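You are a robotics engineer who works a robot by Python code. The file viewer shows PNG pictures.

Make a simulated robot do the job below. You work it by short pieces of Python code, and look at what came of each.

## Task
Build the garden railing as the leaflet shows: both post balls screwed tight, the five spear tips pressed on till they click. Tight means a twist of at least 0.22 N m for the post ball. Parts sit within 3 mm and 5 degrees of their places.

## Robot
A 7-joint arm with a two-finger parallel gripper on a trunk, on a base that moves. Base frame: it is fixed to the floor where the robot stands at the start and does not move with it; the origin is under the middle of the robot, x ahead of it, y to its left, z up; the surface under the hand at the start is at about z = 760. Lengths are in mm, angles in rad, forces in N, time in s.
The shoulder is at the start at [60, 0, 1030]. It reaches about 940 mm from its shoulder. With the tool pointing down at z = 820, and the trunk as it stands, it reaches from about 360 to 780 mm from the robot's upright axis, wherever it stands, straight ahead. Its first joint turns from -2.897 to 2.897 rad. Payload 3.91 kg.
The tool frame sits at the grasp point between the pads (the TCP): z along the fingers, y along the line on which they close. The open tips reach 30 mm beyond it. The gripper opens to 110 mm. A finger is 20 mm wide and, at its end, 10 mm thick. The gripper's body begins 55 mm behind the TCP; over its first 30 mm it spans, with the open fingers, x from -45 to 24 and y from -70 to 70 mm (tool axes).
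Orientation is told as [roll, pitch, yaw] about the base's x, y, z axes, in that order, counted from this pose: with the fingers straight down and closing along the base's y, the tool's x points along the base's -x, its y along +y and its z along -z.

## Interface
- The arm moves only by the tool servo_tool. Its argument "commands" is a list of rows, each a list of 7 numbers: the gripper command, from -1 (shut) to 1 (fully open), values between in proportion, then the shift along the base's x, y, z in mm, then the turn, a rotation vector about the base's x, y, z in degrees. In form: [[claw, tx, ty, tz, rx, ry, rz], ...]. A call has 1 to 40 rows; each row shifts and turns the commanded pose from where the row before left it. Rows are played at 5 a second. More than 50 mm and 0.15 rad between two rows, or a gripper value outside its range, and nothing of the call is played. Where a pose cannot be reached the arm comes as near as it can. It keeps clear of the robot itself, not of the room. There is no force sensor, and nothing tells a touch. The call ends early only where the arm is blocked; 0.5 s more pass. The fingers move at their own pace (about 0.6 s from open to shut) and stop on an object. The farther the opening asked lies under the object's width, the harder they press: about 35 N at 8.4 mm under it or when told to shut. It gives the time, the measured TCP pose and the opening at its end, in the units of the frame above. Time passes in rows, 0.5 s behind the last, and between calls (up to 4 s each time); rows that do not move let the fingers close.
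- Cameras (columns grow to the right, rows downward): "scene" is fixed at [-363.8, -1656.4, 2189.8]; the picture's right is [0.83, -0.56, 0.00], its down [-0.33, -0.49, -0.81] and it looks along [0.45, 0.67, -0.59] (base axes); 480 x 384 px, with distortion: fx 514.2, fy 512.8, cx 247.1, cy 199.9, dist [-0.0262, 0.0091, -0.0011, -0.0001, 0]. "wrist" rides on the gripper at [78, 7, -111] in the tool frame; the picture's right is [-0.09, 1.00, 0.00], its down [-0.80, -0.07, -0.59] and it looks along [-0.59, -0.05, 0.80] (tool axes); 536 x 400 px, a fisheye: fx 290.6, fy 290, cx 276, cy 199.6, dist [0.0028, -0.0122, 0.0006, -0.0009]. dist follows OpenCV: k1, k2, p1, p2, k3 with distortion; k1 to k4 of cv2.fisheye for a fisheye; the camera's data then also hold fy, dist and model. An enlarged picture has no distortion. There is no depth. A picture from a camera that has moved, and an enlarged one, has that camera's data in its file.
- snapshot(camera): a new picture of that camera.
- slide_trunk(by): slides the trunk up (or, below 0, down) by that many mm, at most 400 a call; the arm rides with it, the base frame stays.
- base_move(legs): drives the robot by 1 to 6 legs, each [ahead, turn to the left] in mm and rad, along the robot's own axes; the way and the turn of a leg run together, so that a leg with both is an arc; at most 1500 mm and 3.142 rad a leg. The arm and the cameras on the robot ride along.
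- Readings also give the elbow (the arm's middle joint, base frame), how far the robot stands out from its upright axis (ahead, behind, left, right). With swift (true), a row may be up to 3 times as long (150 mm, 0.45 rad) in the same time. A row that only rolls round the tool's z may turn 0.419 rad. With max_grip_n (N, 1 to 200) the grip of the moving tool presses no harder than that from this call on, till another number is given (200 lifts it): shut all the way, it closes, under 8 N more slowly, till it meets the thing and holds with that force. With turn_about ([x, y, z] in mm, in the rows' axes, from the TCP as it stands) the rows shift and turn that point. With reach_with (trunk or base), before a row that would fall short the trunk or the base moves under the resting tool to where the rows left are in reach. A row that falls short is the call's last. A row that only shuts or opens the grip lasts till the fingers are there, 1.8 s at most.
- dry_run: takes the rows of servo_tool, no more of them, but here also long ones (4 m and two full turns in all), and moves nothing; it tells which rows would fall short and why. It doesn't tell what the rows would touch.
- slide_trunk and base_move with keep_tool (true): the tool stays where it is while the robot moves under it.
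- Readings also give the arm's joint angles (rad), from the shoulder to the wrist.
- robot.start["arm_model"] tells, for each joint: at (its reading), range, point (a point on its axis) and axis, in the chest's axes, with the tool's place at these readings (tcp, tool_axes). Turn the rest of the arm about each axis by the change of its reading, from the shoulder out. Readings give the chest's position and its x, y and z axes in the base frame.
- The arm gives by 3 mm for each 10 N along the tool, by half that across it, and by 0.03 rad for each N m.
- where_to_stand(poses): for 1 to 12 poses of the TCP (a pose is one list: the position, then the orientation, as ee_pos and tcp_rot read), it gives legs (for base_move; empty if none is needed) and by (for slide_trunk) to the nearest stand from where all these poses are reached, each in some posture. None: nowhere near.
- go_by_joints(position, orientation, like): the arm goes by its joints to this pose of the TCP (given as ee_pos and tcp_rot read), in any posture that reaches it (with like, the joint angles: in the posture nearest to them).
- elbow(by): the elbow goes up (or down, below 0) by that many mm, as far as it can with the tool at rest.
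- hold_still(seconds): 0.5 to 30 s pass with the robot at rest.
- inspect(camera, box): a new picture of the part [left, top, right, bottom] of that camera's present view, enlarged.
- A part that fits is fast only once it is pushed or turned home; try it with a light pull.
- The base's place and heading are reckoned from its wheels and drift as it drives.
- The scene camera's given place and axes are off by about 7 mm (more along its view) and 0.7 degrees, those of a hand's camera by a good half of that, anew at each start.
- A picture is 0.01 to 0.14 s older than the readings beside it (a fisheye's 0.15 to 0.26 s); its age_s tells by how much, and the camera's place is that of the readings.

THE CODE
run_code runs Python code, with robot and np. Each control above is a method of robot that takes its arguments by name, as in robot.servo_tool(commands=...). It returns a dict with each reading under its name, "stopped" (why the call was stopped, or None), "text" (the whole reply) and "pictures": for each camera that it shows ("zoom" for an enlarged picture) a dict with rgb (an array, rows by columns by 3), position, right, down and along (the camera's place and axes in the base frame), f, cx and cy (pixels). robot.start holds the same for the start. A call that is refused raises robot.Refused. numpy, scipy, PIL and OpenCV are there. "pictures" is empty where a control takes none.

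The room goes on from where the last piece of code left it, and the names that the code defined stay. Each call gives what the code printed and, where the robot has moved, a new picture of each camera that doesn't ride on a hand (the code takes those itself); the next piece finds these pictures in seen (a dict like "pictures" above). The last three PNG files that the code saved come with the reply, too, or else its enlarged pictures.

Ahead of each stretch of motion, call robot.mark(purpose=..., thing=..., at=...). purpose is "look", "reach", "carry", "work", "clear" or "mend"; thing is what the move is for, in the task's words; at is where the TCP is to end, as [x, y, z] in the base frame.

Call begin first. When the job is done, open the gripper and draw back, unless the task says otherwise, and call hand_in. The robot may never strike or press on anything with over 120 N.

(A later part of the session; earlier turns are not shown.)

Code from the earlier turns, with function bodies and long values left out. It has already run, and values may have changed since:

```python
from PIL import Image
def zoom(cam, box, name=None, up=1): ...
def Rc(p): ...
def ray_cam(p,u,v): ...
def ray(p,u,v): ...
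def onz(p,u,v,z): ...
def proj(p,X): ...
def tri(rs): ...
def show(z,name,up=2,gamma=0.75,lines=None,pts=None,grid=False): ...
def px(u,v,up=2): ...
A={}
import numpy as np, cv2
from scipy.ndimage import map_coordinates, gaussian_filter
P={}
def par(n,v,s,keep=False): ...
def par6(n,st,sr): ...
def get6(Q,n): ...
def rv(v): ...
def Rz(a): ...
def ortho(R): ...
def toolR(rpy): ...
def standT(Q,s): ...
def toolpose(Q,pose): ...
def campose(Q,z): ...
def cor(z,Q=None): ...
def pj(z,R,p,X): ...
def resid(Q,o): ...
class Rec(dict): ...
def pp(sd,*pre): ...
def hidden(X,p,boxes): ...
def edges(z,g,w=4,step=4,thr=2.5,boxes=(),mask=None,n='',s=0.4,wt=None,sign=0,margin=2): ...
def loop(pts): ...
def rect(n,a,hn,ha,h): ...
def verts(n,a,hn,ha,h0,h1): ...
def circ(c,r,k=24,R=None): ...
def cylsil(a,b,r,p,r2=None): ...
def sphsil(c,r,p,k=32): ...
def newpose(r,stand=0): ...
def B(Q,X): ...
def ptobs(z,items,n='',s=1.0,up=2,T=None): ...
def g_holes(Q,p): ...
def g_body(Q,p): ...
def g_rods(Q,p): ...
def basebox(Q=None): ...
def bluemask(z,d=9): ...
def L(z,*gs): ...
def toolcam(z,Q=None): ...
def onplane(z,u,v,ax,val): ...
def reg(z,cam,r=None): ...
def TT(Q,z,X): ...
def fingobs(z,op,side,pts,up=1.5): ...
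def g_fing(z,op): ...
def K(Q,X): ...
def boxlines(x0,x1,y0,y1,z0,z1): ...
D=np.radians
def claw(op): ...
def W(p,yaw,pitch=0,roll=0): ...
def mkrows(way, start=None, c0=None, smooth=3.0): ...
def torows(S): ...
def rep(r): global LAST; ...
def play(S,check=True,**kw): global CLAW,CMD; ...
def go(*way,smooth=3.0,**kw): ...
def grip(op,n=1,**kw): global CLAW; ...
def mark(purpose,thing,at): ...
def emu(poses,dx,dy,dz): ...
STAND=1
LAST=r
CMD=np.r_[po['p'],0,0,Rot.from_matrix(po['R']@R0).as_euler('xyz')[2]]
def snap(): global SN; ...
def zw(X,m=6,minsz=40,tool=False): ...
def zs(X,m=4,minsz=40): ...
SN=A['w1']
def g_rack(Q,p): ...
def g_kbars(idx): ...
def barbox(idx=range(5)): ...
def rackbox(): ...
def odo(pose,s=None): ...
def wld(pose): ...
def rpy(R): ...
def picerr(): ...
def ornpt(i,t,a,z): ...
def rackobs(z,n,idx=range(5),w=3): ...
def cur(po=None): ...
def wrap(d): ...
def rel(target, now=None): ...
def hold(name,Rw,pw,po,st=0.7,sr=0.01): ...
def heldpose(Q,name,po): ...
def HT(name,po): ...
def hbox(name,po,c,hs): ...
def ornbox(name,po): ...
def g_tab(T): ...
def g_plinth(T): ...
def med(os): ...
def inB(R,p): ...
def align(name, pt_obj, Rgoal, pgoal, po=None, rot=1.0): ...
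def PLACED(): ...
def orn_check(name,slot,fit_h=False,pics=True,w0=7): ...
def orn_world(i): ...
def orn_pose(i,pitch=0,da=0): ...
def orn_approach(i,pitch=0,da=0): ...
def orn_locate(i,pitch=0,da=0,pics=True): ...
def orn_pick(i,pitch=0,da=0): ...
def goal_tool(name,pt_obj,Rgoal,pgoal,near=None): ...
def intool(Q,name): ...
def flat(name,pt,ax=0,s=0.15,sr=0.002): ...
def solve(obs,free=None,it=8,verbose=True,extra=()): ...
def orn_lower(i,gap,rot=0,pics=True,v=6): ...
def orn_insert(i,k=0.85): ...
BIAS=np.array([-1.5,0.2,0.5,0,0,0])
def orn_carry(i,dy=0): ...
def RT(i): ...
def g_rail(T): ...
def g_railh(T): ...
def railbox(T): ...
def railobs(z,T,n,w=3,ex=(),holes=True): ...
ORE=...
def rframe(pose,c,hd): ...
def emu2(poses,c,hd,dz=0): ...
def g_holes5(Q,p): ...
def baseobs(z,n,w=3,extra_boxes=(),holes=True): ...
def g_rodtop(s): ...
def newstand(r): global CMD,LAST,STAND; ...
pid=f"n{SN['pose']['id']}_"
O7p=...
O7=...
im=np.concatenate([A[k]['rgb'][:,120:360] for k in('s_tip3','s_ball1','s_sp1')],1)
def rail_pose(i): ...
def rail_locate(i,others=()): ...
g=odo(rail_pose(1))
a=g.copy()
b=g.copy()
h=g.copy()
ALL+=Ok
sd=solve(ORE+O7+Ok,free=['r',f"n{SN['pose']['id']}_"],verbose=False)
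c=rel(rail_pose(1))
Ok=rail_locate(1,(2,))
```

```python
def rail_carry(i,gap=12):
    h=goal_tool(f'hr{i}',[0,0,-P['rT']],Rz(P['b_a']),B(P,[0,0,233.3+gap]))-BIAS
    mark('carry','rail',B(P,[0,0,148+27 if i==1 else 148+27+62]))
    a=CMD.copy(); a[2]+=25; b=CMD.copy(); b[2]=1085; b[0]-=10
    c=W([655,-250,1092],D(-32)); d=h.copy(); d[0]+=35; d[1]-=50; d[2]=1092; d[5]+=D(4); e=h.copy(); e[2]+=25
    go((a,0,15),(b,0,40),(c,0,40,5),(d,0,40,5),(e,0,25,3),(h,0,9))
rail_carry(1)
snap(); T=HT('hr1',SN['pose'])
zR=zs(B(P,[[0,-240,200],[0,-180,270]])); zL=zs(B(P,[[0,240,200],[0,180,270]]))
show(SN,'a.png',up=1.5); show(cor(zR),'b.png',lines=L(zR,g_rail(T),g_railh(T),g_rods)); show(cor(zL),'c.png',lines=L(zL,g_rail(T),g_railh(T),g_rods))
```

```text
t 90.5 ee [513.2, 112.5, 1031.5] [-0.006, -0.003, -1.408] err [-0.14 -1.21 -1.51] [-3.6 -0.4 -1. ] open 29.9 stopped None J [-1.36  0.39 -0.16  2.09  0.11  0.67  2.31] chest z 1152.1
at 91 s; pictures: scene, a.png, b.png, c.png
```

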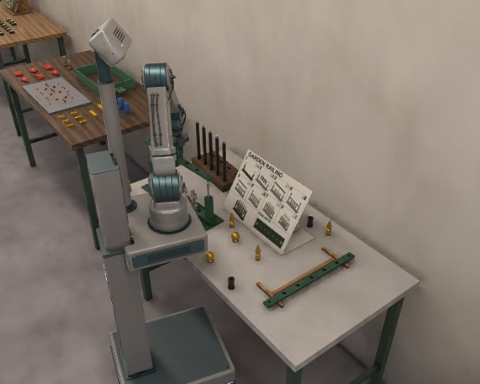

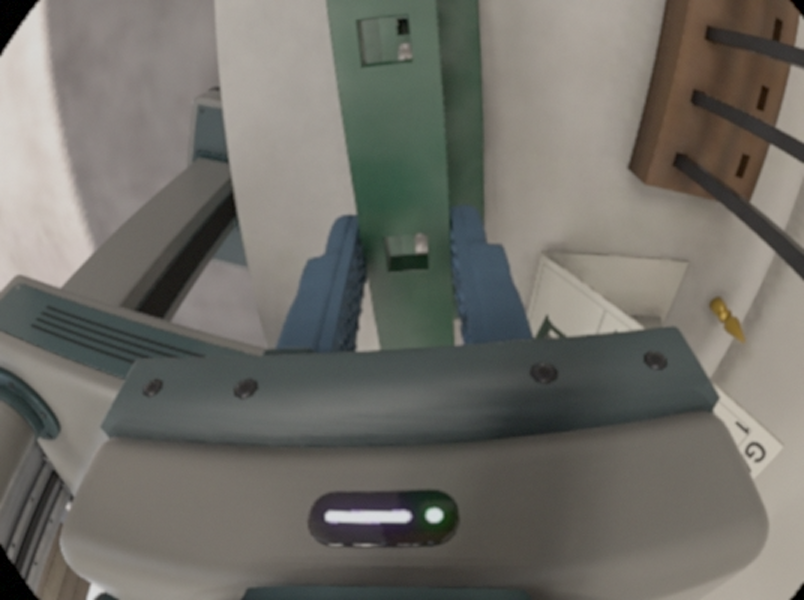

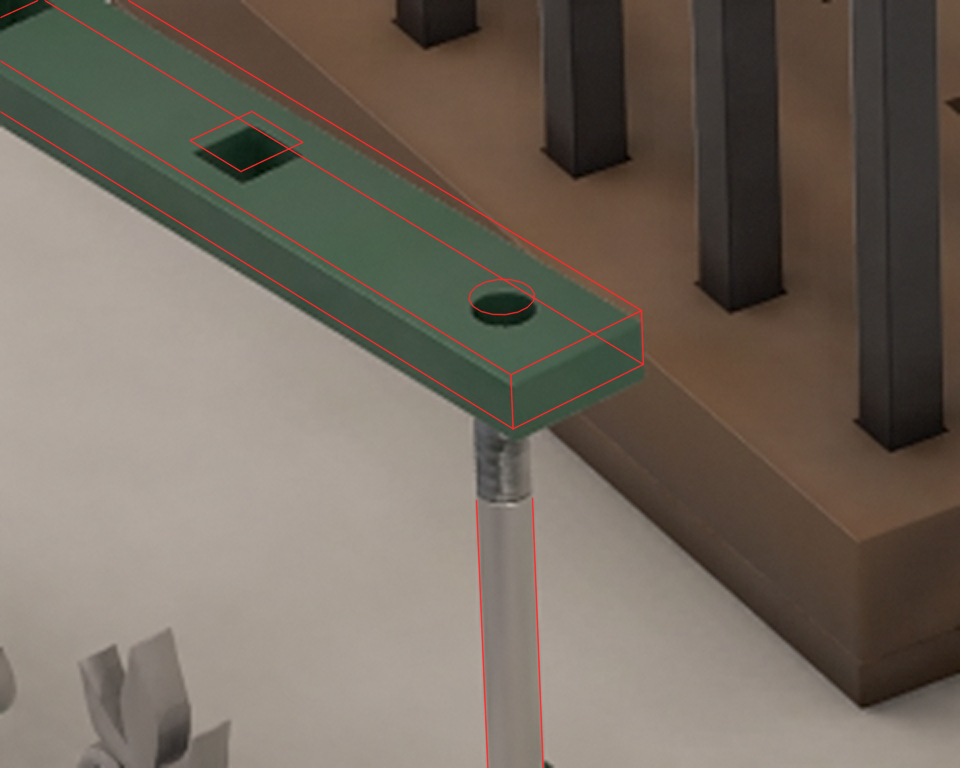

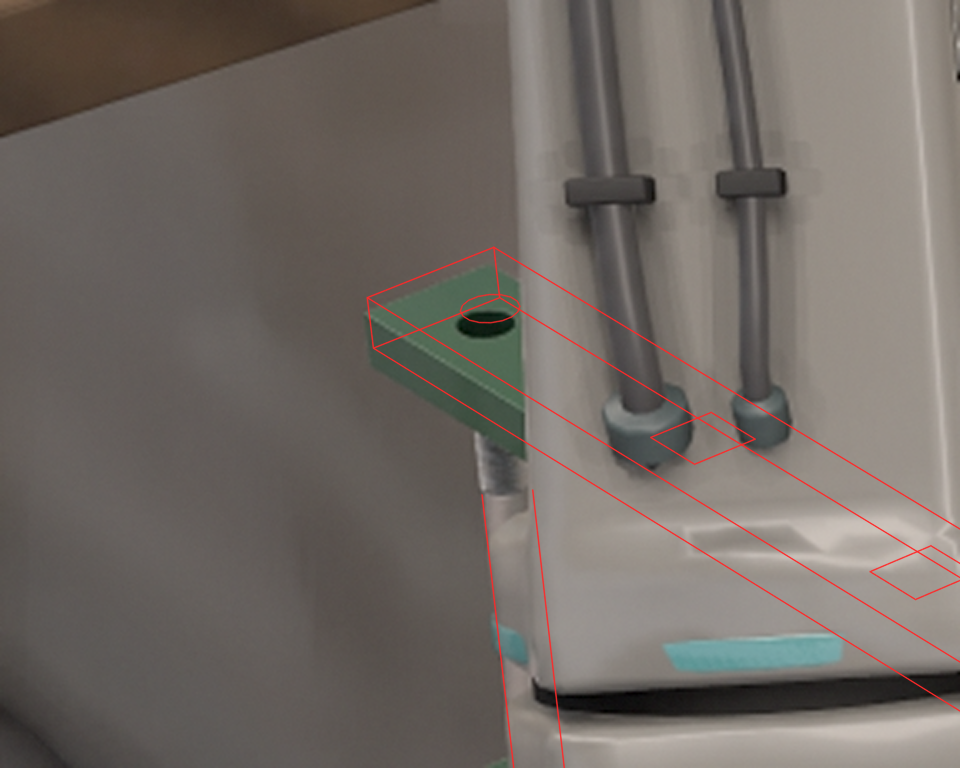

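```python
def greenmask(z,d=7):
    im=gaussian_filter(z['rgb'].astype(np.float32),(1.2,1.2,0)); m=(im[...,1]>im[...,0]*1.13+1)&(im[...,1]>im[...,2]*1.06)
    return cv2.dilate(cv2.morphologyEx(m.astype(np.uint8),cv2.MORPH_OPEN,np.ones((3,3))),np.ones((d,d),np.uint8))==0
def gripbox(po):
    Rt,pt=toolpose(P,po); return [(Rt,pt+Rt@[0,0,-91],[27,60,38])]
EXB=[]   # boxes of parts already on the posts
def rail_check(i,fit_h=True,w0=8,pics=True,holeL=True):
    snap(); nm=f'hr{i}'; po=SN['pose']; T=HT(nm,po); pid=f"n{po['id']}_"; zt=T(P,[0,0,0])[2]-P['tz']
    z1=zw(T(P,[[-25,80,0],[25,80,0],[-25,-35,0],[25,-35,0]])); zk=zw(K(P,[[-30,-155,0],[110,-155,40],[-30,0,40],[110,0,40],[0,-124,200]]))
    zR=zs(B(P,[[0,-240,zt-45],[0,-180,zt+12]])); zL=zs(B(P,[[0,240,zt-45],[0,180,zt+12]])); zM=zs(B(P,[[0,-170,zt-20],[0,-20,zt+12]]))
    gb=gripbox(po)
    for w_ in(w0,4,3):
        rb=railbox(T)
        Ow=railobs(z1,T,'w',w=w_,ex=gb)
        Ok=[edges(zk,g_rack,w=w_,boxes=barbox()+rackbox()+gb,mask=bluemask(zk),n='k',s=.6,step=6),edges(zk,g_kbars(range(5)),w=w_,boxes=barbox()+rackbox()+gb,mask=bluemask(zk),n='bars',s=.5,step=6,thr=6)]
        Ok+=[edges(z1,g_body,w=w_,boxes=basebox()+PLACED()+[(r_,c_,np.array(h_)+[1.5,0,0]) for r_,c_,h_ in rb]+gb+EXB,mask=bluemask(z1),n='base',s=1,step=6)]
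        Os=[]
        for z,n in((zR,'R'),(zL,'L'),(zM,'M')):
            m=greenmask(z)
            if n!='R':
                g_=~greenmask(z,1); cols=np.where(g_.sum(0)>3)[0]
                if len(cols) and n=='L': m[:,max(cols.max()-4,0):]=True
            Os+=[edges(z,g_rail(T),w=w_,boxes=rb,mask=m,n=n+'e',s=.6,step=4),edges(z,g_railh(T),w=w_,boxes=rb,mask=m&greenmask(z,15),n=n+'h',s=.35,step=3)]
        Oa=[o for o in Ow+Ok+Os if len(o['uv'])>3]
        sd=solve(Oa,free=[pid]+([nm] if fit_h else []),verbose=False)
    med(Oa); R,p=heldpose(P,nm,po)
    for s,n in((1,'L'),(-1,'R')): print(n,'hole underside rel. rod top',inB(R,T(P,[0,s*210,-P['rT']]))[:3]-[0,s*210,233.3])
    print('rot',inB(R,p)[3:],'h',get6(P,nm+'_')*[1,1,1,1e3,1e3,1e3],'true-cmd',wrap(cur()-wld(CMD))*[1,1,1,1e3,1e3,1e3])
    if pics:
        show(cor(zR),'b.png',up=1.5,lines=L(zR,g_rail(T),g_railh(T),g_rods)); show(cor(zL),'c.png',up=1.5,lines=L(zL,g_rail(T),g_railh(T),g_rods))
    return Oa,z1,zR,zL
Oa,z1,zR,zL=rail_check(1,w0=10); T=HT('hr1',SN['pose'])
show(cor(z1),'a.png',up=1.5,lines=L(z1,g_rail(T),g_railh(T),g_holes5,g_body))
```

```text
we:0.30(668) wh:0.49(159) k:0.22(223) bars:0.25(380) base:0.76(73) Re:0.34(241) Rh:0.16(56) Le:0.15(70) Lh:0.36(16) Me:0.27(328) Mh:0.19(110)
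L hole underside rel. rod top [-1.38 -1.62  9.22]
R hole underside rel. rod top [ 0.04 -1.62 11.37]
rot [-5.13  8.88  3.36] h [-0.11 -0.39 -0.73 -2.08  7.19  1.54] true-cmd [-1.76 -0.97 -0.48 -1.7  -3.04  1.84]
at 91 s; pictures: b.png, c.png, a.png
```

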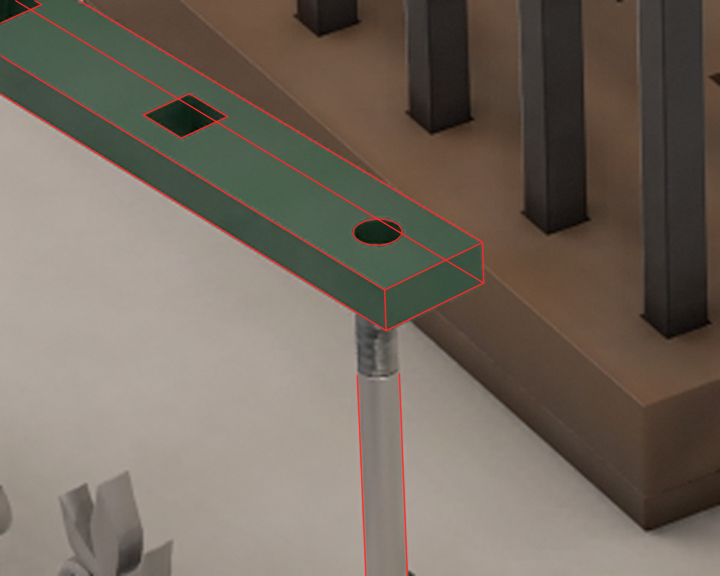

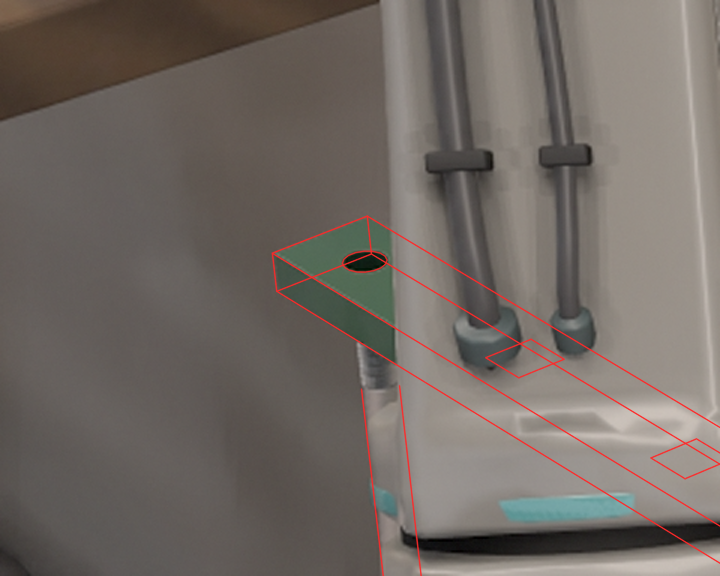

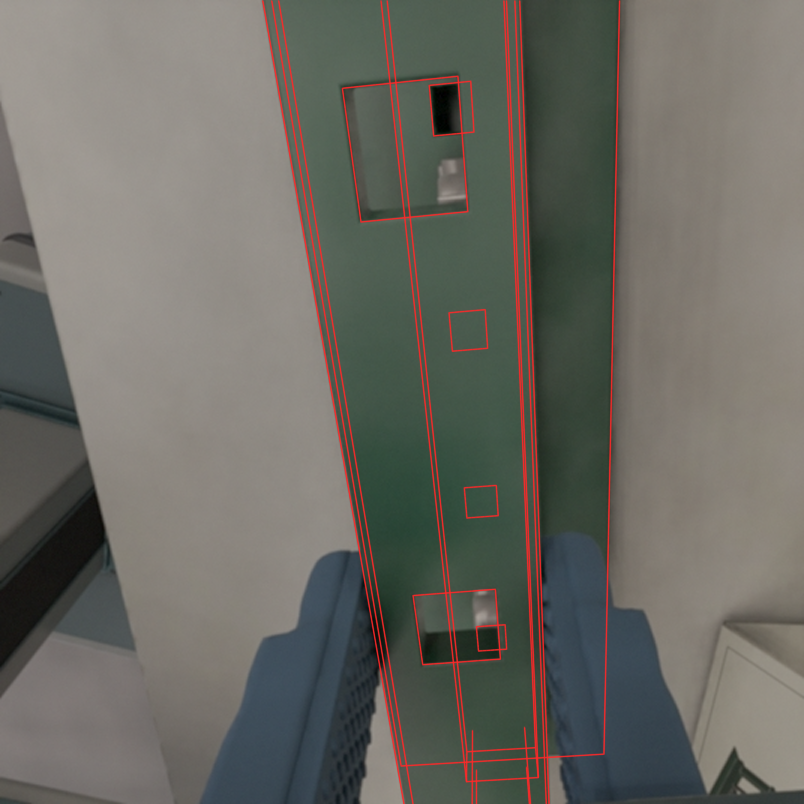

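```python
def rail_move(i,gap,k=1.0,kr=(0.6,0.4,1.0),v=4):
    nm=f'hr{i}'; po=SN['pose']; R,p=heldpose(P,nm,po); e=inB(R,p)[3:]/1000
    Rg=Rz(P['b_a'])@rv(e*(1-np.array(kr)))
    c=align(nm,[0,0,-P['rT']],Rg,B(P,[0,0,233.3+gap])); c[:2]=CMD[:2]+k*(c[:2]-CMD[:2]); print('step',(c-CMD)*[1,1,1,1e3,1e3,1e3]); return c
c=rail_move(1,3.5); m=c.copy(); m[2]+=0.4*(CMD[2]-c[2])
go((m,0,4),(c,0,4),smooth=1.2)
Oa,z1,zR,zL=rail_check(1,w0=8)
```

```text
step [ 0.32  1.61 -6.79  3.56  3.07 -3.36]
t 91.7 ee [514.5, 114.3, 1024.1] [-0.004, 0.004, -1.412] err [ 0.84 -1.02 -2.12] [ 0.   1.7 -1.6] open 29.9 stopped None J [-1.36  0.4  -0.16  2.09  0.11  0.65  2.31] chest z 1152.2
we:0.46(713) wh:0.62(161) k:0.21(187) bars:0.24(1185) base:0.25(72) Re:0.37(241) Rh:0.19(58) Le:0.22(69) Lh:0.23(16) Me:0.26(327) Mh:0.19(110)
L hole underside rel. rod top [1.07 0.35 2.67]
R hole underside rel. rod top [0.01 0.36 3.4 ]
rot [-1.72  5.65 -2.51] h [-0.2  -0.31 -0.44 -1.18  6.7   2.59] true-cmd [-1.16 -0.59 -1.23 -2.5  -3.62 -1.73]
at 92 s; pictures: scene, b.png, c.png
```

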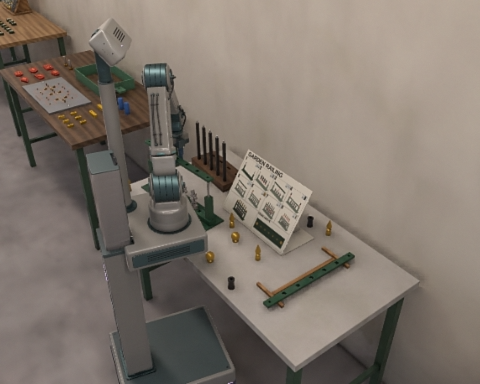

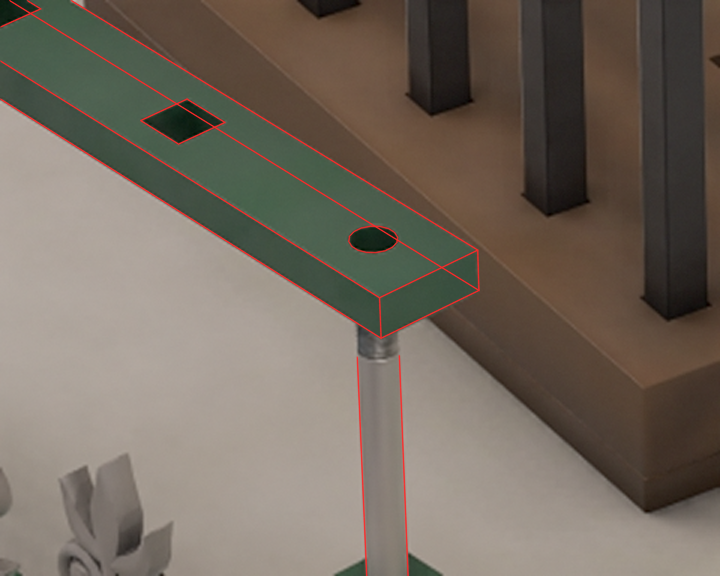

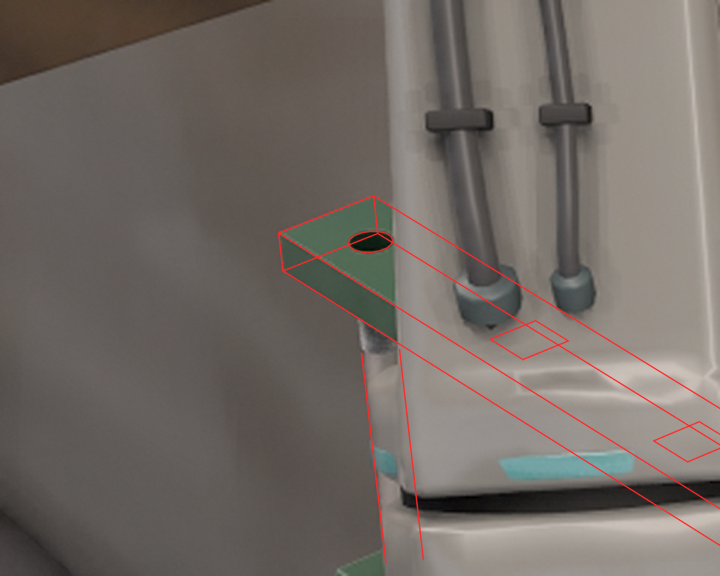

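```python
c=rail_move(1,2.5,k=0.6,kr=(0,0,0.45)); c2=c.copy(); c2[2]-=9.5
go((c,0,1.5),(c2,0,2.5),smooth=1)
Oa,z1,zR,zL=rail_check(1,w0=8)
```

```text
step [-0.29 -0.26 -0.54 -0.    0.    1.13]
t 93.0 ee [514.2, 115.2, 1015.2] [-0.004, 0.004, -1.412] err [ 0.83  0.14 -0.98] [ 0.   1.7 -2.8] open 29.9 stopped None J [-1.35  0.42 -0.16  2.1   0.12  0.63  2.31] chest z 1152.1
we:1.09(734) wh:0.55(162) k:0.49(179) bars:0.09(1026) base:0.73(73) Re:0.11(241) Rh:0.14(57) Le:0.18(70) Lh:0.22(16) Me:0.50(326) Mh:0.20(117)
L hole underside rel. rod top [ 0.06 -0.13 -5.76]
R hole underside rel. rod top [-0.79 -0.13 -5.5 ]
rot [-0.61  8.21 -2.01] h [-0.22 -0.25  0.04 -0.54 12.94  2.28] true-cmd [-1.68 -1.03 -0.33  1.18 -3.16 -2.06]
at 93 s; pictures: scene, b.png, c.png
```

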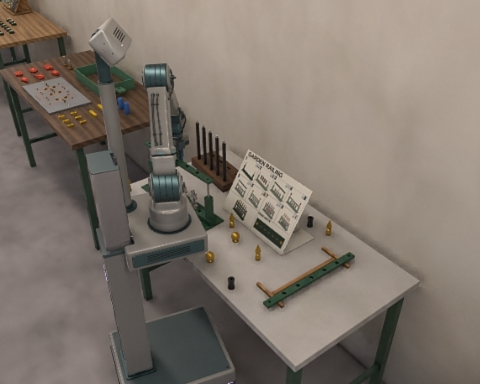

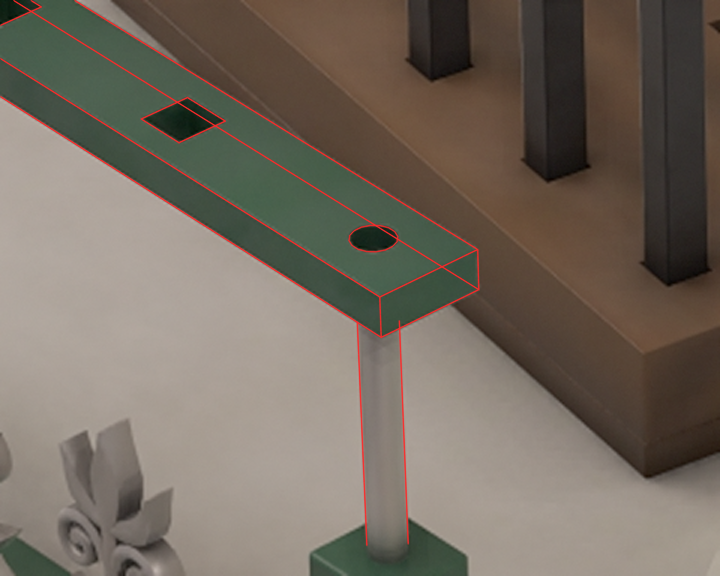

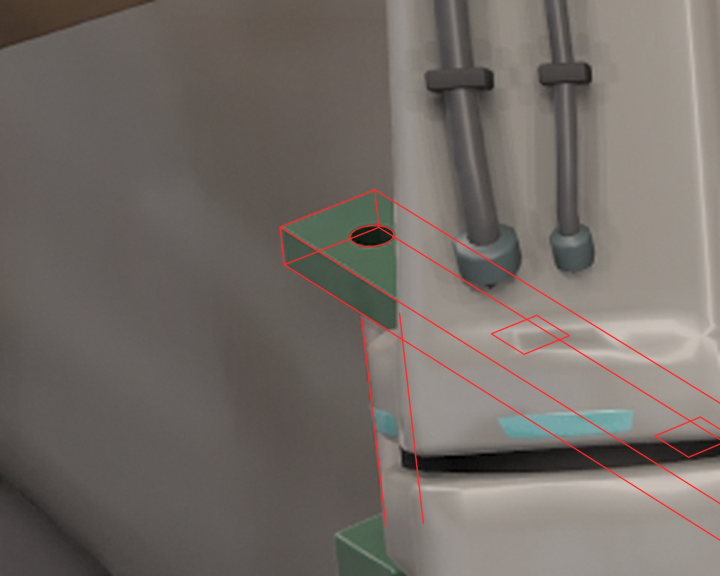

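```python
c=CMD.copy(); c[2]-=70; c[0]+=0.3; c2=c.copy(); c2[2]-=10.7
go((c,0,10),(c2,0,5),smooth=2)
Oa,z1,zR,zL=rail_check(1,w0=8); T=HT('hr1',SN['pose']); show(cor(z1),'a.png',up=1.5,lines=L(z1,g_rail(T),g_railh(T),g_holes5))
```

```text
t 95.5 ee [513.3, 114.5, 937.9] [0.001, 0.001, -1.41] err [-0.37 -0.56  2.42] [-2.1 -3.7 -0.8] open 29.9 stopped None J [-1.32  0.6  -0.12  2.12  0.17  0.43  2.27] chest z 1150.6
we:0.42(731) wh:0.88(157) k:0.24(258) bars:0.24(932) base:0.14(160) Re:0.20(223) Rh:0.27(51) Le:0.50(66) Lh:0.38(6) Me:0.12(263) Mh:0.15(80)
L hole underside rel. rod top [ -0.43  -0.03 -84.47]
R hole underside rel. rod top [ -0.86  -0.03 -84.25]
rot [-0.53  6.64 -1.02] h [-0.05 -0.31 -0.47  0.79  8.71  2.42] true-cmd [-2.43 -0.92  2.14 -1.48 -4.41 -1.2 ]
at 96 s; pictures: scene, b.png, c.png, a.png
```

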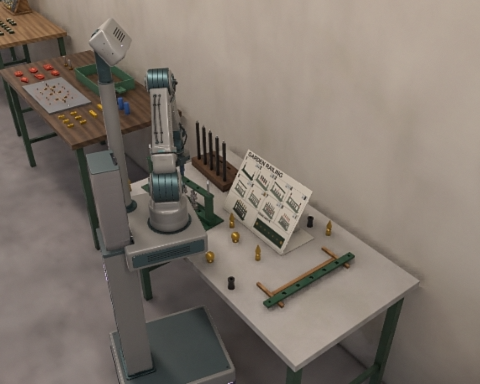

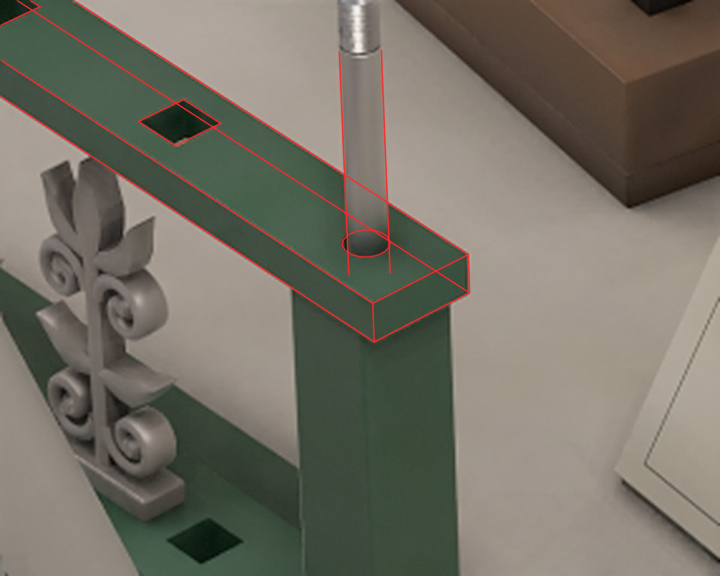

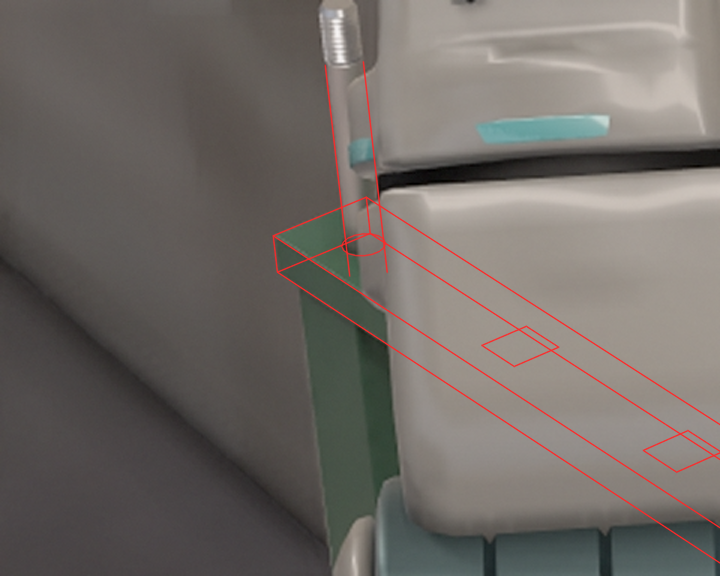

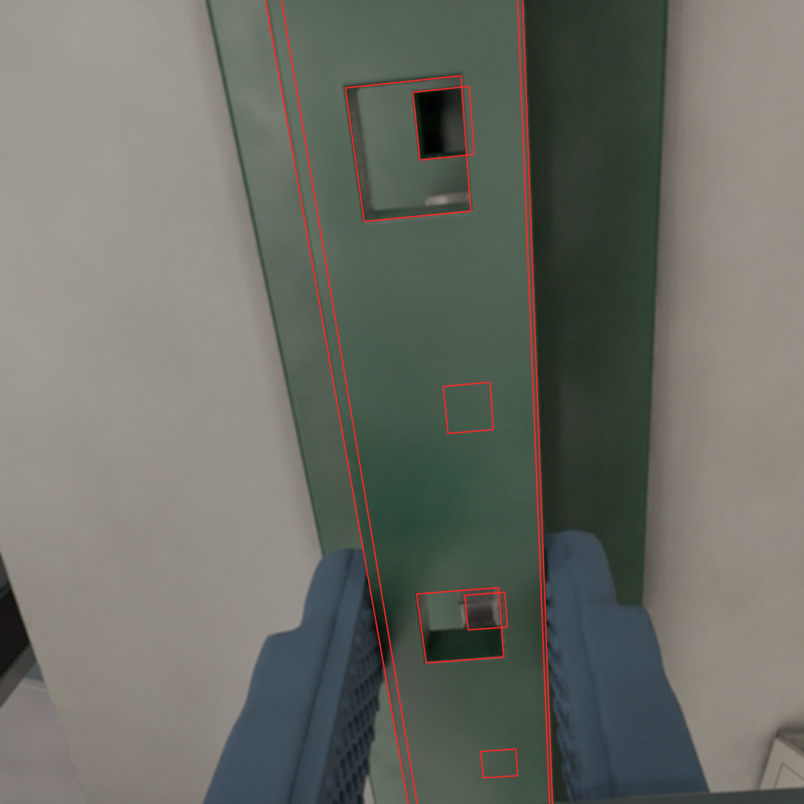

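```python
src2=r'''
def edges2(z,g,hide=None,skip=(),**kw):
    # like edges(), with a custom visibility test and segments to leave out
    global hidden
    h0=hidden; bx=list(kw.pop('boxes',()))
    R,p=campose(P,z); keep=[i for i in range(len(g(P,p))) if i not in skip]
    gg=lambda Q,p:g(Q,p)[keep]
    hidden=lambda X,p,b:(h0(X,p,bx) if bx else np.zeros(len(X),bool))|(hide(X,p) if hide else False)
    try: o=edges(z,gg,boxes=[0],**kw)
    finally: hidden=h0
    return o
def rev_geom(prof,circles,F,sil=None):
    def g(Q,p,flags=False):
        R,t=F(Q); pr=np.asarray(prof(Q),float); c=(p-t)@R; rho=np.hypot(c[0],c[1]); ph=np.arctan2(c[1],c[0])
        a=pr[:-1];b=pr[1:]
        if sil is not None: a=a[sil];b=b[sil]
        d=b-a; nr=d[:,1]; nz=-d[:,0]; nr=np.where(np.abs(nr)<1e-6,1e-6,nr)
        cs=(a[:,0]-nz*(c[2]-a[:,1])/nr)/rho; bad=np.abs(cs)>0.97; an=np.arccos(np.clip(cs,-.97,.97)); S=[]
        for s in(1,-1):
            u=np.stack([np.cos(ph+s*an),np.sin(ph+s*an)],1)
            S.append(np.stack([np.c_[u*a[:,:1],a[:,1]],np.c_[u*b[:,:1],b[:,1]]],1))
        for r,h in circles(Q): S.append(circ([0,0,h],r,28))
        S=np.concatenate(S)@R.T+t
        return set(np.where(np.r_[bad,bad])[0]) if flags else S
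    def hide(X,p):
        R,t=F(P); pr=np.asarray(prof(P),float); x=(X-t)@R; c=(p-t)@R; d=c-x; d/=np.linalg.norm(d,axis=1)[:,None]
        Y=x[:,None]+d[:,None]*np.arange(.7,90,.7)[None,:,None]; r=np.interp(Y[...,2],pr[:,1],pr[:,0],left=0,right=0)
        return ((np.hypot(Y[...,0],Y[...,1])<r-.25)&(Y[...,2]<pr[-1,1]-.2)&(Y[...,2]>pr[0,1]+.2)).any(1)
    return g,hide
def revobs(z,M,F,w=3,n='',boxes=(),mask=None,s=.5,thr=3,step=3):
    g,hide=rev_geom(M[0],M[1],F,M[2]); p=campose(P,z)[1]
    o=edges2(z,g,hide=hide,skip=g(P,p,True),w=w,n=n,boxes=boxes,mask=(bluemask(z,7) if mask is None else mask),s=s,thr=thr,step=step,margin=0.5)
    return [o] if len(o['uv'])>3 else []
def revlines(z,M,F):
    g,hide=rev_geom(M[0],M[1],F,M[2]); p=campose(P,z)[1]; S=g(P,p); sk=g(P,p,True)
    return np.array([s for i,s in enumerate(S) if i not in sk and not hide(s.mean(0)[None],p)[0]])
def onT(n): return lambda Q:(np.eye(3),np.array([Q[n+'_x'],Q[n+'_y'],Q['tz']]))
'''
exec(src2)
for n,v,s in[('sR',14,1),('sW',12,1),('sH',46,3),('sF',6,2),('sB',5.6,.5),('aR',19,2),('aZ',30,4),('aB',14,1),('aH',8,2),('tB',11,1),('tH',17,3),('tG',12,1),('tGZ',49,4),('tT',2,.5),('tTZ',79,4)]: par(n,v,s)
M_SP=(lambda Q:[(Q['sR'],0),(Q['sR'],Q['sF']),(Q['sW'],Q['sF']+3),(Q['sW'],Q['sH']-Q['sF']-3),(Q['sR'],Q['sH']-Q['sF']),(Q['sR'],Q['sH'])],lambda Q:[(Q['sR'],0),(Q['sR'],Q['sH']),(Q['sB'],Q['sH'])],[0,2,4])
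_th=np.radians(np.arange(-50,91,5))
M_BALL=(lambda Q:[(Q['aB'],0),(Q['aB'],Q['aH']),(Q['aB']-3,Q['aH']+3)]+[(Q['aR']*np.cos(t),Q['aZ']+Q['aR']*np.sin(t)) for t in _th],lambda Q:[(Q['aB'],0)],[0]+list(range(3,3+len(_th)-1)))
M_TIP=(lambda Q:[(Q['tB'],0),(Q['tB'],Q['tH']),(6,Q['tH']+8),(10.5,32),(6,37),(Q['tG'],Q['tGZ']-2),(Q['tG']-.7,Q['tGZ']+3),(Q['tT'],Q['tTZ'])],lambda Q:[(Q['tB'],0),(Q['tT'],Q['tTZ'])],[0,6])
for n,(x,y) in dict(sp1=(406,-481),sp2=(909,-360),ba1=(578,-259),ba2=(417,-307),tp1=(361,349),tp2=(619,-169),tp3=(585,-408),tp4=(936,-451),tp5=(934,-73)).items(): par(n+'_x',x,10);par(n+'_y',y,10)
A['s_sp2']=zs([[909,-360,762],[909,-360,810]],minsz=30); A['s_tip4']=zs([[936,-451,762],[936,-451,840]],minsz=30); A['s_tip2']=zs([[619,-169,762],[619,-169,840]],minsz=30)
def FT(F): return lambda Q,X:np.asarray(X,float)@F(Q)[0].T+F(Q)[1]
def mosaic(items,name,sz=400):
    ims=[]
    for z,ln in items:
        show(z,'tmp_.png',up=sz/z['rgb'].shape[0],lines=ln); ims.append(np.array(Image.open('tmp_.png'))[:sz])
    import os; os.remove('tmp_.png')
    ims=[i[:,(i.shape[1]-sz)//2:(i.shape[1]-sz)//2+sz] for i in ims]
    while len(ims)%3 and len(ims)>3: ims.append(ims[0]*0)
    Image.fromarray(np.concatenate([np.concatenate(ims[i:i+3],1) for i in range(0,len(ims),3)],0)).save(name)
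VIEWS=[('s_sp1',M_SP,'sp1'),('s_sp2',M_SP,'sp2'),('w1p',M_SP,'sp1'),('s_ball1',M_BALL,'ba1'),('w7b1',M_BALL,'ba1'),('s_tip3',M_TIP,'tp3'),('w7t3',M_TIP,'tp3'),('s_tip2',M_TIP,'tp2'),('w7t2',M_TIP,'tp2'),('s_tip4',M_TIP,'tp4')]
for w_ in(14,10,6,3):
    ORV=sum([revobs(A[k],M,onT(n),w=w_ if k!='w1p' else w_/2+1,n=k,thr=4) for k,M,n in VIEWS],[])+revobs(A['w7r1'],M_SP,onT('sp1'),w=w_/2+1,n='w7sp')
    sd=solve(ORV,free=['sR','sW','sH','sF','sB','a','tB','tH','tG','tT','sp','ba','tp'],verbose=False)
med(ORV); pp(sd,'')
mosaic([(cor(A[k]),revlines(A[k],M,onT(n))) for k,M,n in VIEWS if k!='w1p'],'a.png')
```

```text
s_sp1:0.39(157) s_sp2:0.36(141) w1p:0.38(83) s_ball1:0.97(77) w7b1:1.68(6) s_tip3:1.08(102) w7t3:1.12(92) s_tip2:0.61(101) w7t2:0.79(82) s_tip4:1.09(134) w7sp:0.43(56)
aB=15.02±0.06  aH=8.00±2.00  aR=18.74±0.02  aZ=24.95±0.08  ba1_x=578.18±0.05  ba1_y=-257.23±0.05  sB=5.48±0.03  sF=6.00±2.00  sH=43.06±0.04  sR=13.98±0.02  sW=11.74±0.03  sp1_x=410.08±0.02  sp1_y=-478.74±0.03  sp2_x=911.11±0.06  sp2_y=-356.73±0.06  tB=11.02±0.01  tG=11.45±0.79  tGZ=46.13±2.44  tH=17.00±3.00  tT=1.24±0.02  tTZ=78.46±0.04  tp2_x=619.28±0.02  tp2_y=-168.10±0.02  tp3_x=588.70±0.02  tp3_y=-405.59±0.02  tp4_x=936.70±0.06  tp4_y=-450.32±0.05
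at 96 s; pictures: a.png
```

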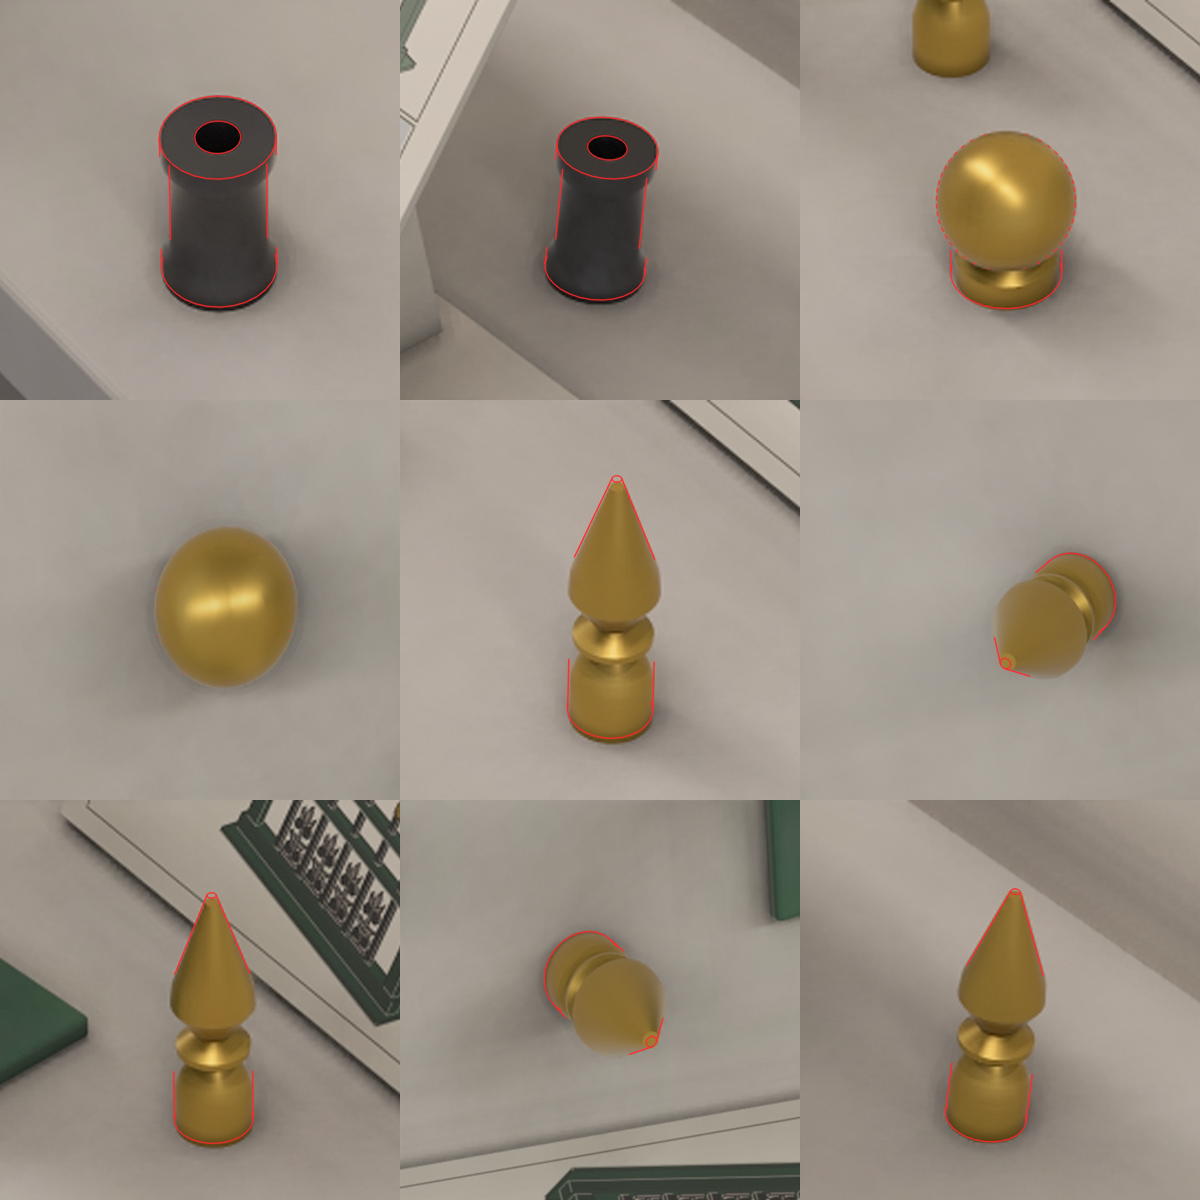

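```python
par('tO',-1,1)
def onT(n): return lambda Q:(np.eye(3),np.array([Q[n+'_x'],Q[n+'_y'],Q['tz']+Q['tO']]))
VS=[v for v in VIEWS if v[1] is M_SP]
for w_ in(4,3):
    ORV=sum([revobs(A[k],M,onT(n),w=w_,n=k,thr=4) for k,M,n in VS],[])+revobs(A['w7r1'],M_SP,onT('sp1'),w=w_,n='w7sp')
    sd=solve(ORV,free=['sR','sW','sH','sF','sB','sp','tO'],verbose=False)
med(ORV); pp(sd,'')
AM=robot.start['arm_model']
def fk(r):
    q=np.array(r['joint angles'])-np.array(AM['at']); R=np.eye(3); t=np.zeros(3); pts=[]
    for i in range(7):
        p0=np.array(AM['point'][i]); pts.append(R@p0+t); Ri=rv(np.array(AM['axis'][i])/np.linalg.norm(AM['axis'][i])*q[i]); t=R@(p0-Ri@p0)+t; R=R@Ri
    pts.append(R@np.array(AM['tcp'])+t); C=np.array(r['chest axes']).T; X=np.array(pts)@C.T+np.array(r['chest position'])
    Rs,ts=standT(P,STAND); return X@Rs.T+ts
LEAF=np.linspace([809.7,-19.5,1023.3],[827.4,-437.5,1023.3],200)
def leafgap(r,dz=0):
    X=fk(r); S=np.linspace(X[4],X[5],100)+np.linspace(.4,1,100)[:,None]*[0,0,dz]; return np.linalg.norm(S[:,None]-LEAF[None],axis=2).min()
print(fk(LAST))
def loose_pose(n,h,yaw,pitch=0,off=0): return W(onT(n)(P)[1]+[0,0,h]+Rz(yaw)@[-off,0,0],yaw,pitch)
g=odo(loose_pose('sp2',46,D(-88)))
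mark('clear','rail',CMD+[0,0,60,0,0,0])
a=CMD.copy(); a[2]+=2.5; a[0]+=0.6; b=a.copy(); b[2]+=50; c=W([600,-10,1095],D(-84)); d=g.copy(); d[2]=1095; d[0]-=10; e=g.copy(); e[2]+=70
S=mkrows([(a,0,2.5),(a+[0,0,.5,0,0,0],46,.3),(b,46,25),(c,46,45),(d,46,45),(e,46,35)])
mark('reach','spacer',g); r=play(S); print('forearm axis to leaflet edge now / at grasp',leafgap(r),leafgap(r,-70)); print(fk(r))
snap(); F=onT('sp2'); zo=zw(FT(F)(P,[[0,0,0],[0,0,45]]),m=25)
show(SN,'a.png',up=1.5); show(cor(zo),'b.png',up=1.25,lines=revlines(zo,M_SP,F)); z=zs([[911,-357,762],[830,-400,1100]],m=20); show(z,'c.png')
```

```text
s_sp1:0.29(181) s_sp2:0.23(160) w1p:0.27(84) w7sp:0.33(57)
sB=5.48±0.03  sF=6.00±2.00  sH=44.89±0.07  sR=13.92±0.02  sW=11.77±0.03  sp1_x=410.07±0.02  sp1_y=-478.78±0.03  sp2_x=911.12±0.05  sp2_y=-356.72±0.05  tO=-1.78±0.06
[[ 287.22 -245.8   990.71]
 [ 287.19 -245.8  1150.71]
 [ 316.36 -188.76 1244.99]
 [ 402.36  -30.   1443.92]
 [ 450.9    35.09 1358.01]
 [ 516.51  110.66 1142.03]
 [ 516.42  110.83 1072.03]
 [ 516.23  111.23  937.03]]
t 101.8 ee [909.8, -352.8, 874.8] [-0.004, -0.002, -1.527] err [-0.38 -1.3  -1.71] [-2.2  3.9  2.7] open 45.8 stopped None J [-0.21  1.11 -0.29  1.24  0.34  0.84  1.15] chest z 1150.5
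forearm axis to leaflet edge now / at grasp 101.84281975327396 59.92792342863286
[[ 287.38 -245.82  990.59]
 [ 287.39 -245.8  1150.59]
 [ 389.33 -247.7  1201.58]
 [ 643.17 -262.98 1288.17]
 [ 747.16 -291.5  1239.72]
 [ 911.04 -358.46 1080.58]
 [ 910.85 -358.66 1010.58]
 [ 910.48 -358.95  875.58]]
at 102 s; pictures: scene, a.png, b.png, c.png
```

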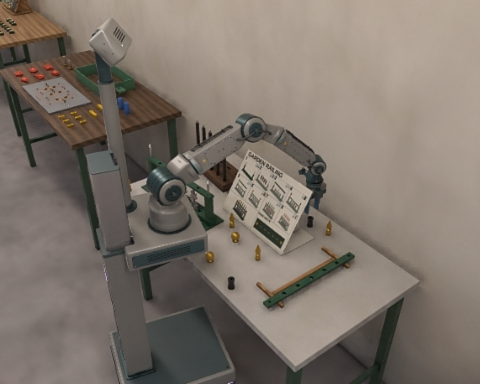

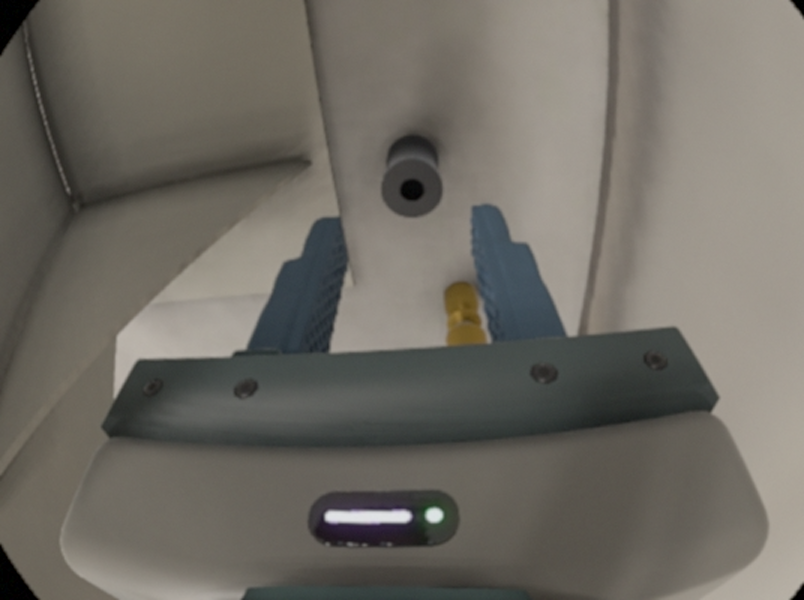

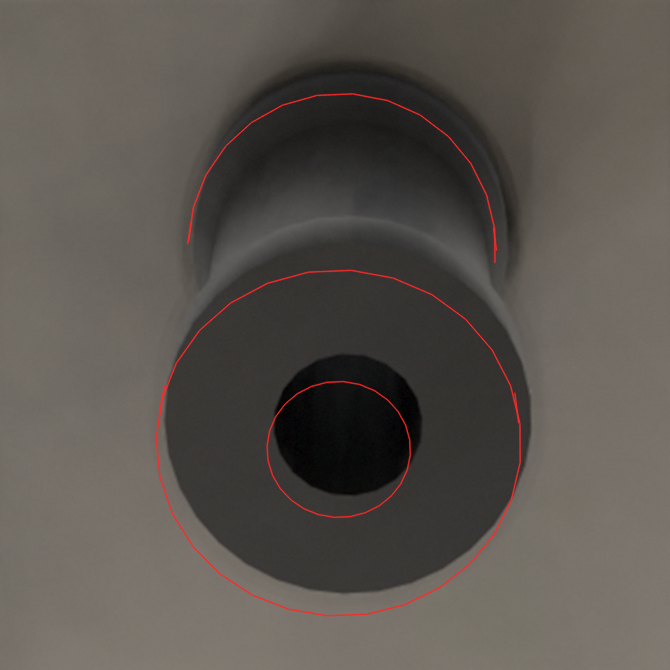

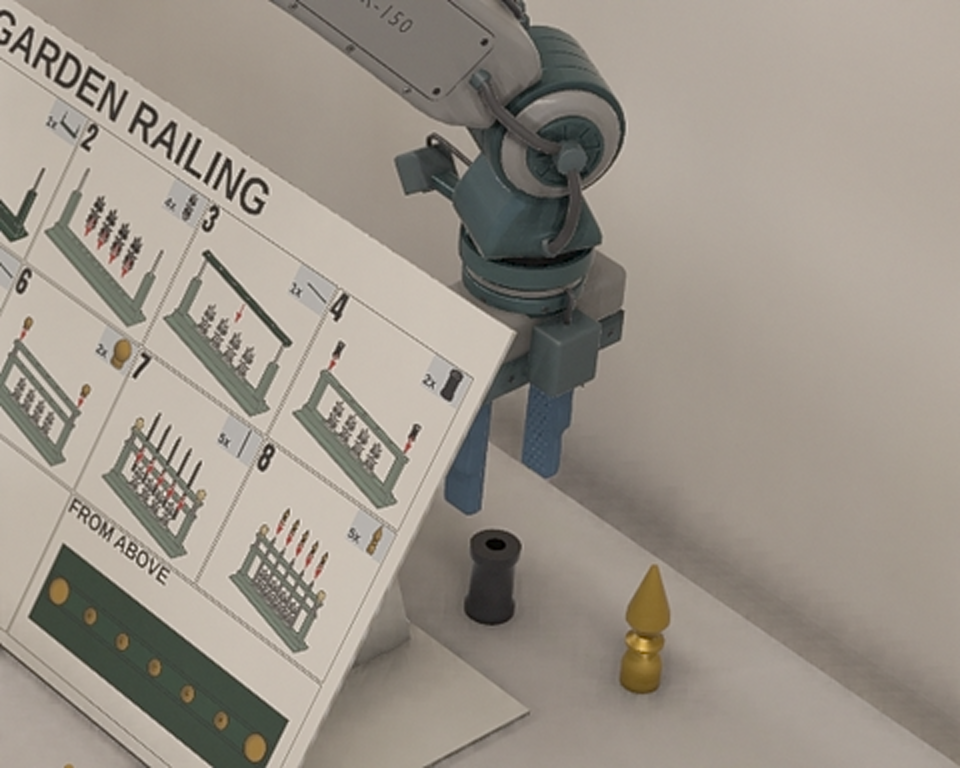

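```python
def loose_locate(n,M,extra_obs=(),ws=(22,12,6,3),h=45,m=25,pics=True,zo=None):
    F=onT(n); po=SN['pose']
    zo=zo or zw(FT(F)(P,[[0,0,0],[0,0,h]]),m=m)
    for w_ in ws:
        Oo=revobs(zo,M,F,w=w_,n='o',thr=2.5,boxes=gripbox(po))
        sd=solve(Oo+list(extra_obs),free=[n+'_',f"n{po['id']}_"],verbose=False)
    med(Oo); pp(sd,'')
    if pics: show(cor(zo),'b.png',up=1.25,lines=revlines(zo,M,F))
    return Oo
Oo=loose_locate('sp2',M_SP,[o for o in ORV if o['n']=='s_sp2'],zo=zo)
tg=loose_pose('sp2',50,D(-88)); c=rel(tg); c[3:]=CMD[3:]+0.5*(c[3:]-CMD[3:]); print((c-CMD)*[1,1,1,1e3,1e3,1e3])
```

```text
o:0.55(468)
n31_0=-0.64±0.06  n31_1=-1.96±0.09  n31_2=-0.88±0.10  n31_3=-0.0054±0.0008  n31_4=0.0023±0.0006  n31_5=0.0000±0.0015  sp2_x=911.13±0.04  sp2_y=-356.70±0.04
[  1.25   0.67 -63.96   3.44   4.61  -2.16]
at 102 s; pictures: b.png
```

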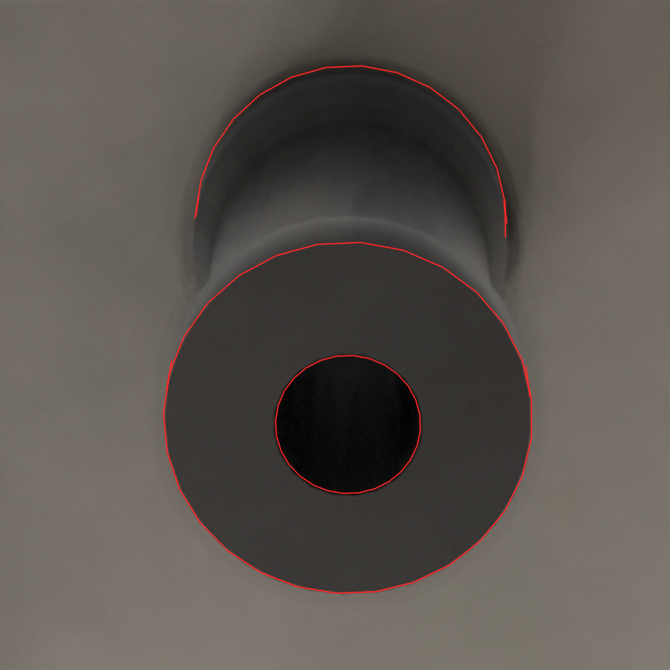

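```python
P['sB']=5.6; c[3:]=CMD[3:]
go((c,40,22),smooth=2.5); r=grip(0); print('leaf gap',leafgap(r))
snap(); zo=zw(FT(onT('sp2'))(P,[[0,0,0],[0,0,45]]),m=35)
show(cor(zo),'b.png',up=1.25,lines=revlines(zo,M_SP,onT('sp2')))
```

```text
t 103.4 ee [912.4, -350.4, 812.3] [-0.005, 0.004, -1.527] err [ 0.96  0.43 -0.25] [3.8 5.2 2.7] open 40.8 stopped None J [-0.19  1.23 -0.26  1.18  0.36  0.78  1.15] chest z 1150.5
t 104.0 ee [912.6, -350.4, 812.2] [-0.005, 0.002, -1.527] err [ 1.16  0.43 -0.35] [1.8 5.1 2.7] open 0.0 stopped None J [-0.19  1.23 -0.26  1.18  0.36  0.78  1.15] chest z 1150.5
leaf gap 62.3351451935299
at 104 s; pictures: scene, b.png
```

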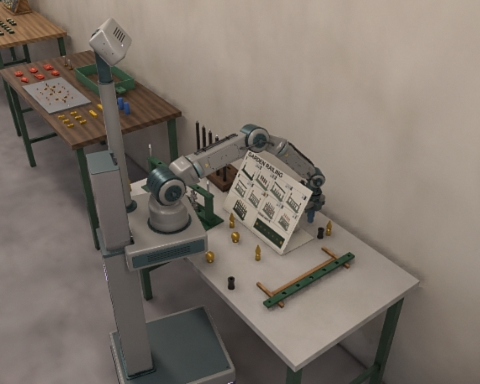

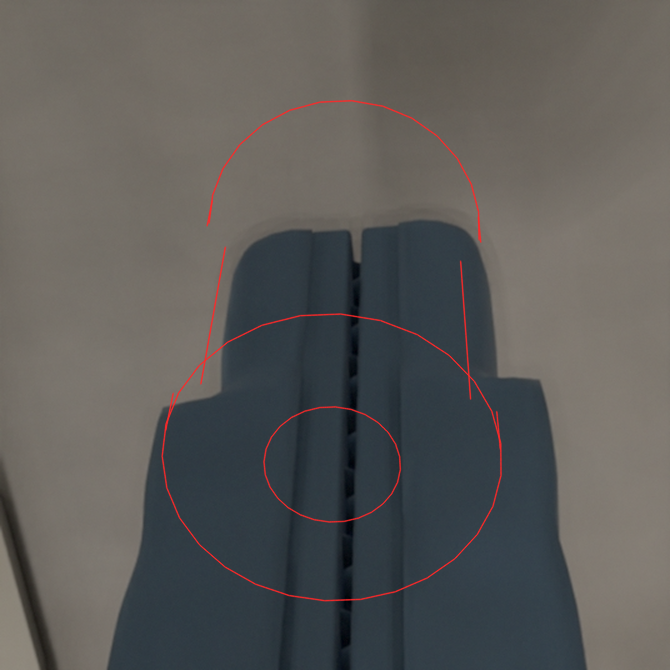

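```python
z=zs([[911,-357,762],[936,-450,860],[911,-357,900]],m=8); A['s_mis']=z
show(cor(z),'a.png',lines=np.concatenate([revlines(z,M_SP,onT('sp2')),revlines(z,M_TIP,onT('tp4'))])); show(SN,'b.png',up=1.5)
print(LAST['text']); Rt,pt=toolpose(P,SN['pose']); print('old spacer place in tool',Rt.T@(onT('sp2')(P)[1]+[0,0,42]-pt))
```

```text
time_s: 104.0
ee_pos: [912.6, -350.4, 812.2]
tcp_rot: [-0.005, 0.002, -1.527]
opening: 0.0
joint angles: [-0.19, 1.234, -0.265, 1.175, 0.361, 0.78, 1.147]
elbow: [656.4, -261.8, 1244.0]
joints allow a turn about the tool's z of: [2.094, -4.887]
trunk travel left (down, up): [-595.0, 15.0]
robot x, y, heading: [227.2, -231.0, -0.217]
stands out: [755.0, 251.0, 258.0, 258.0]
chest position: [227.3, -231.4, 1150.5]
chest axes: [[0.9764, -0.216, -0.0001], [0.216, 0.9764, -0.0001], [0.0001, 0.0001, 1.0]]
old spacer place in tool [-0.74 -2.69  9.96]
at 104 s; pictures: a.png, b.png
```

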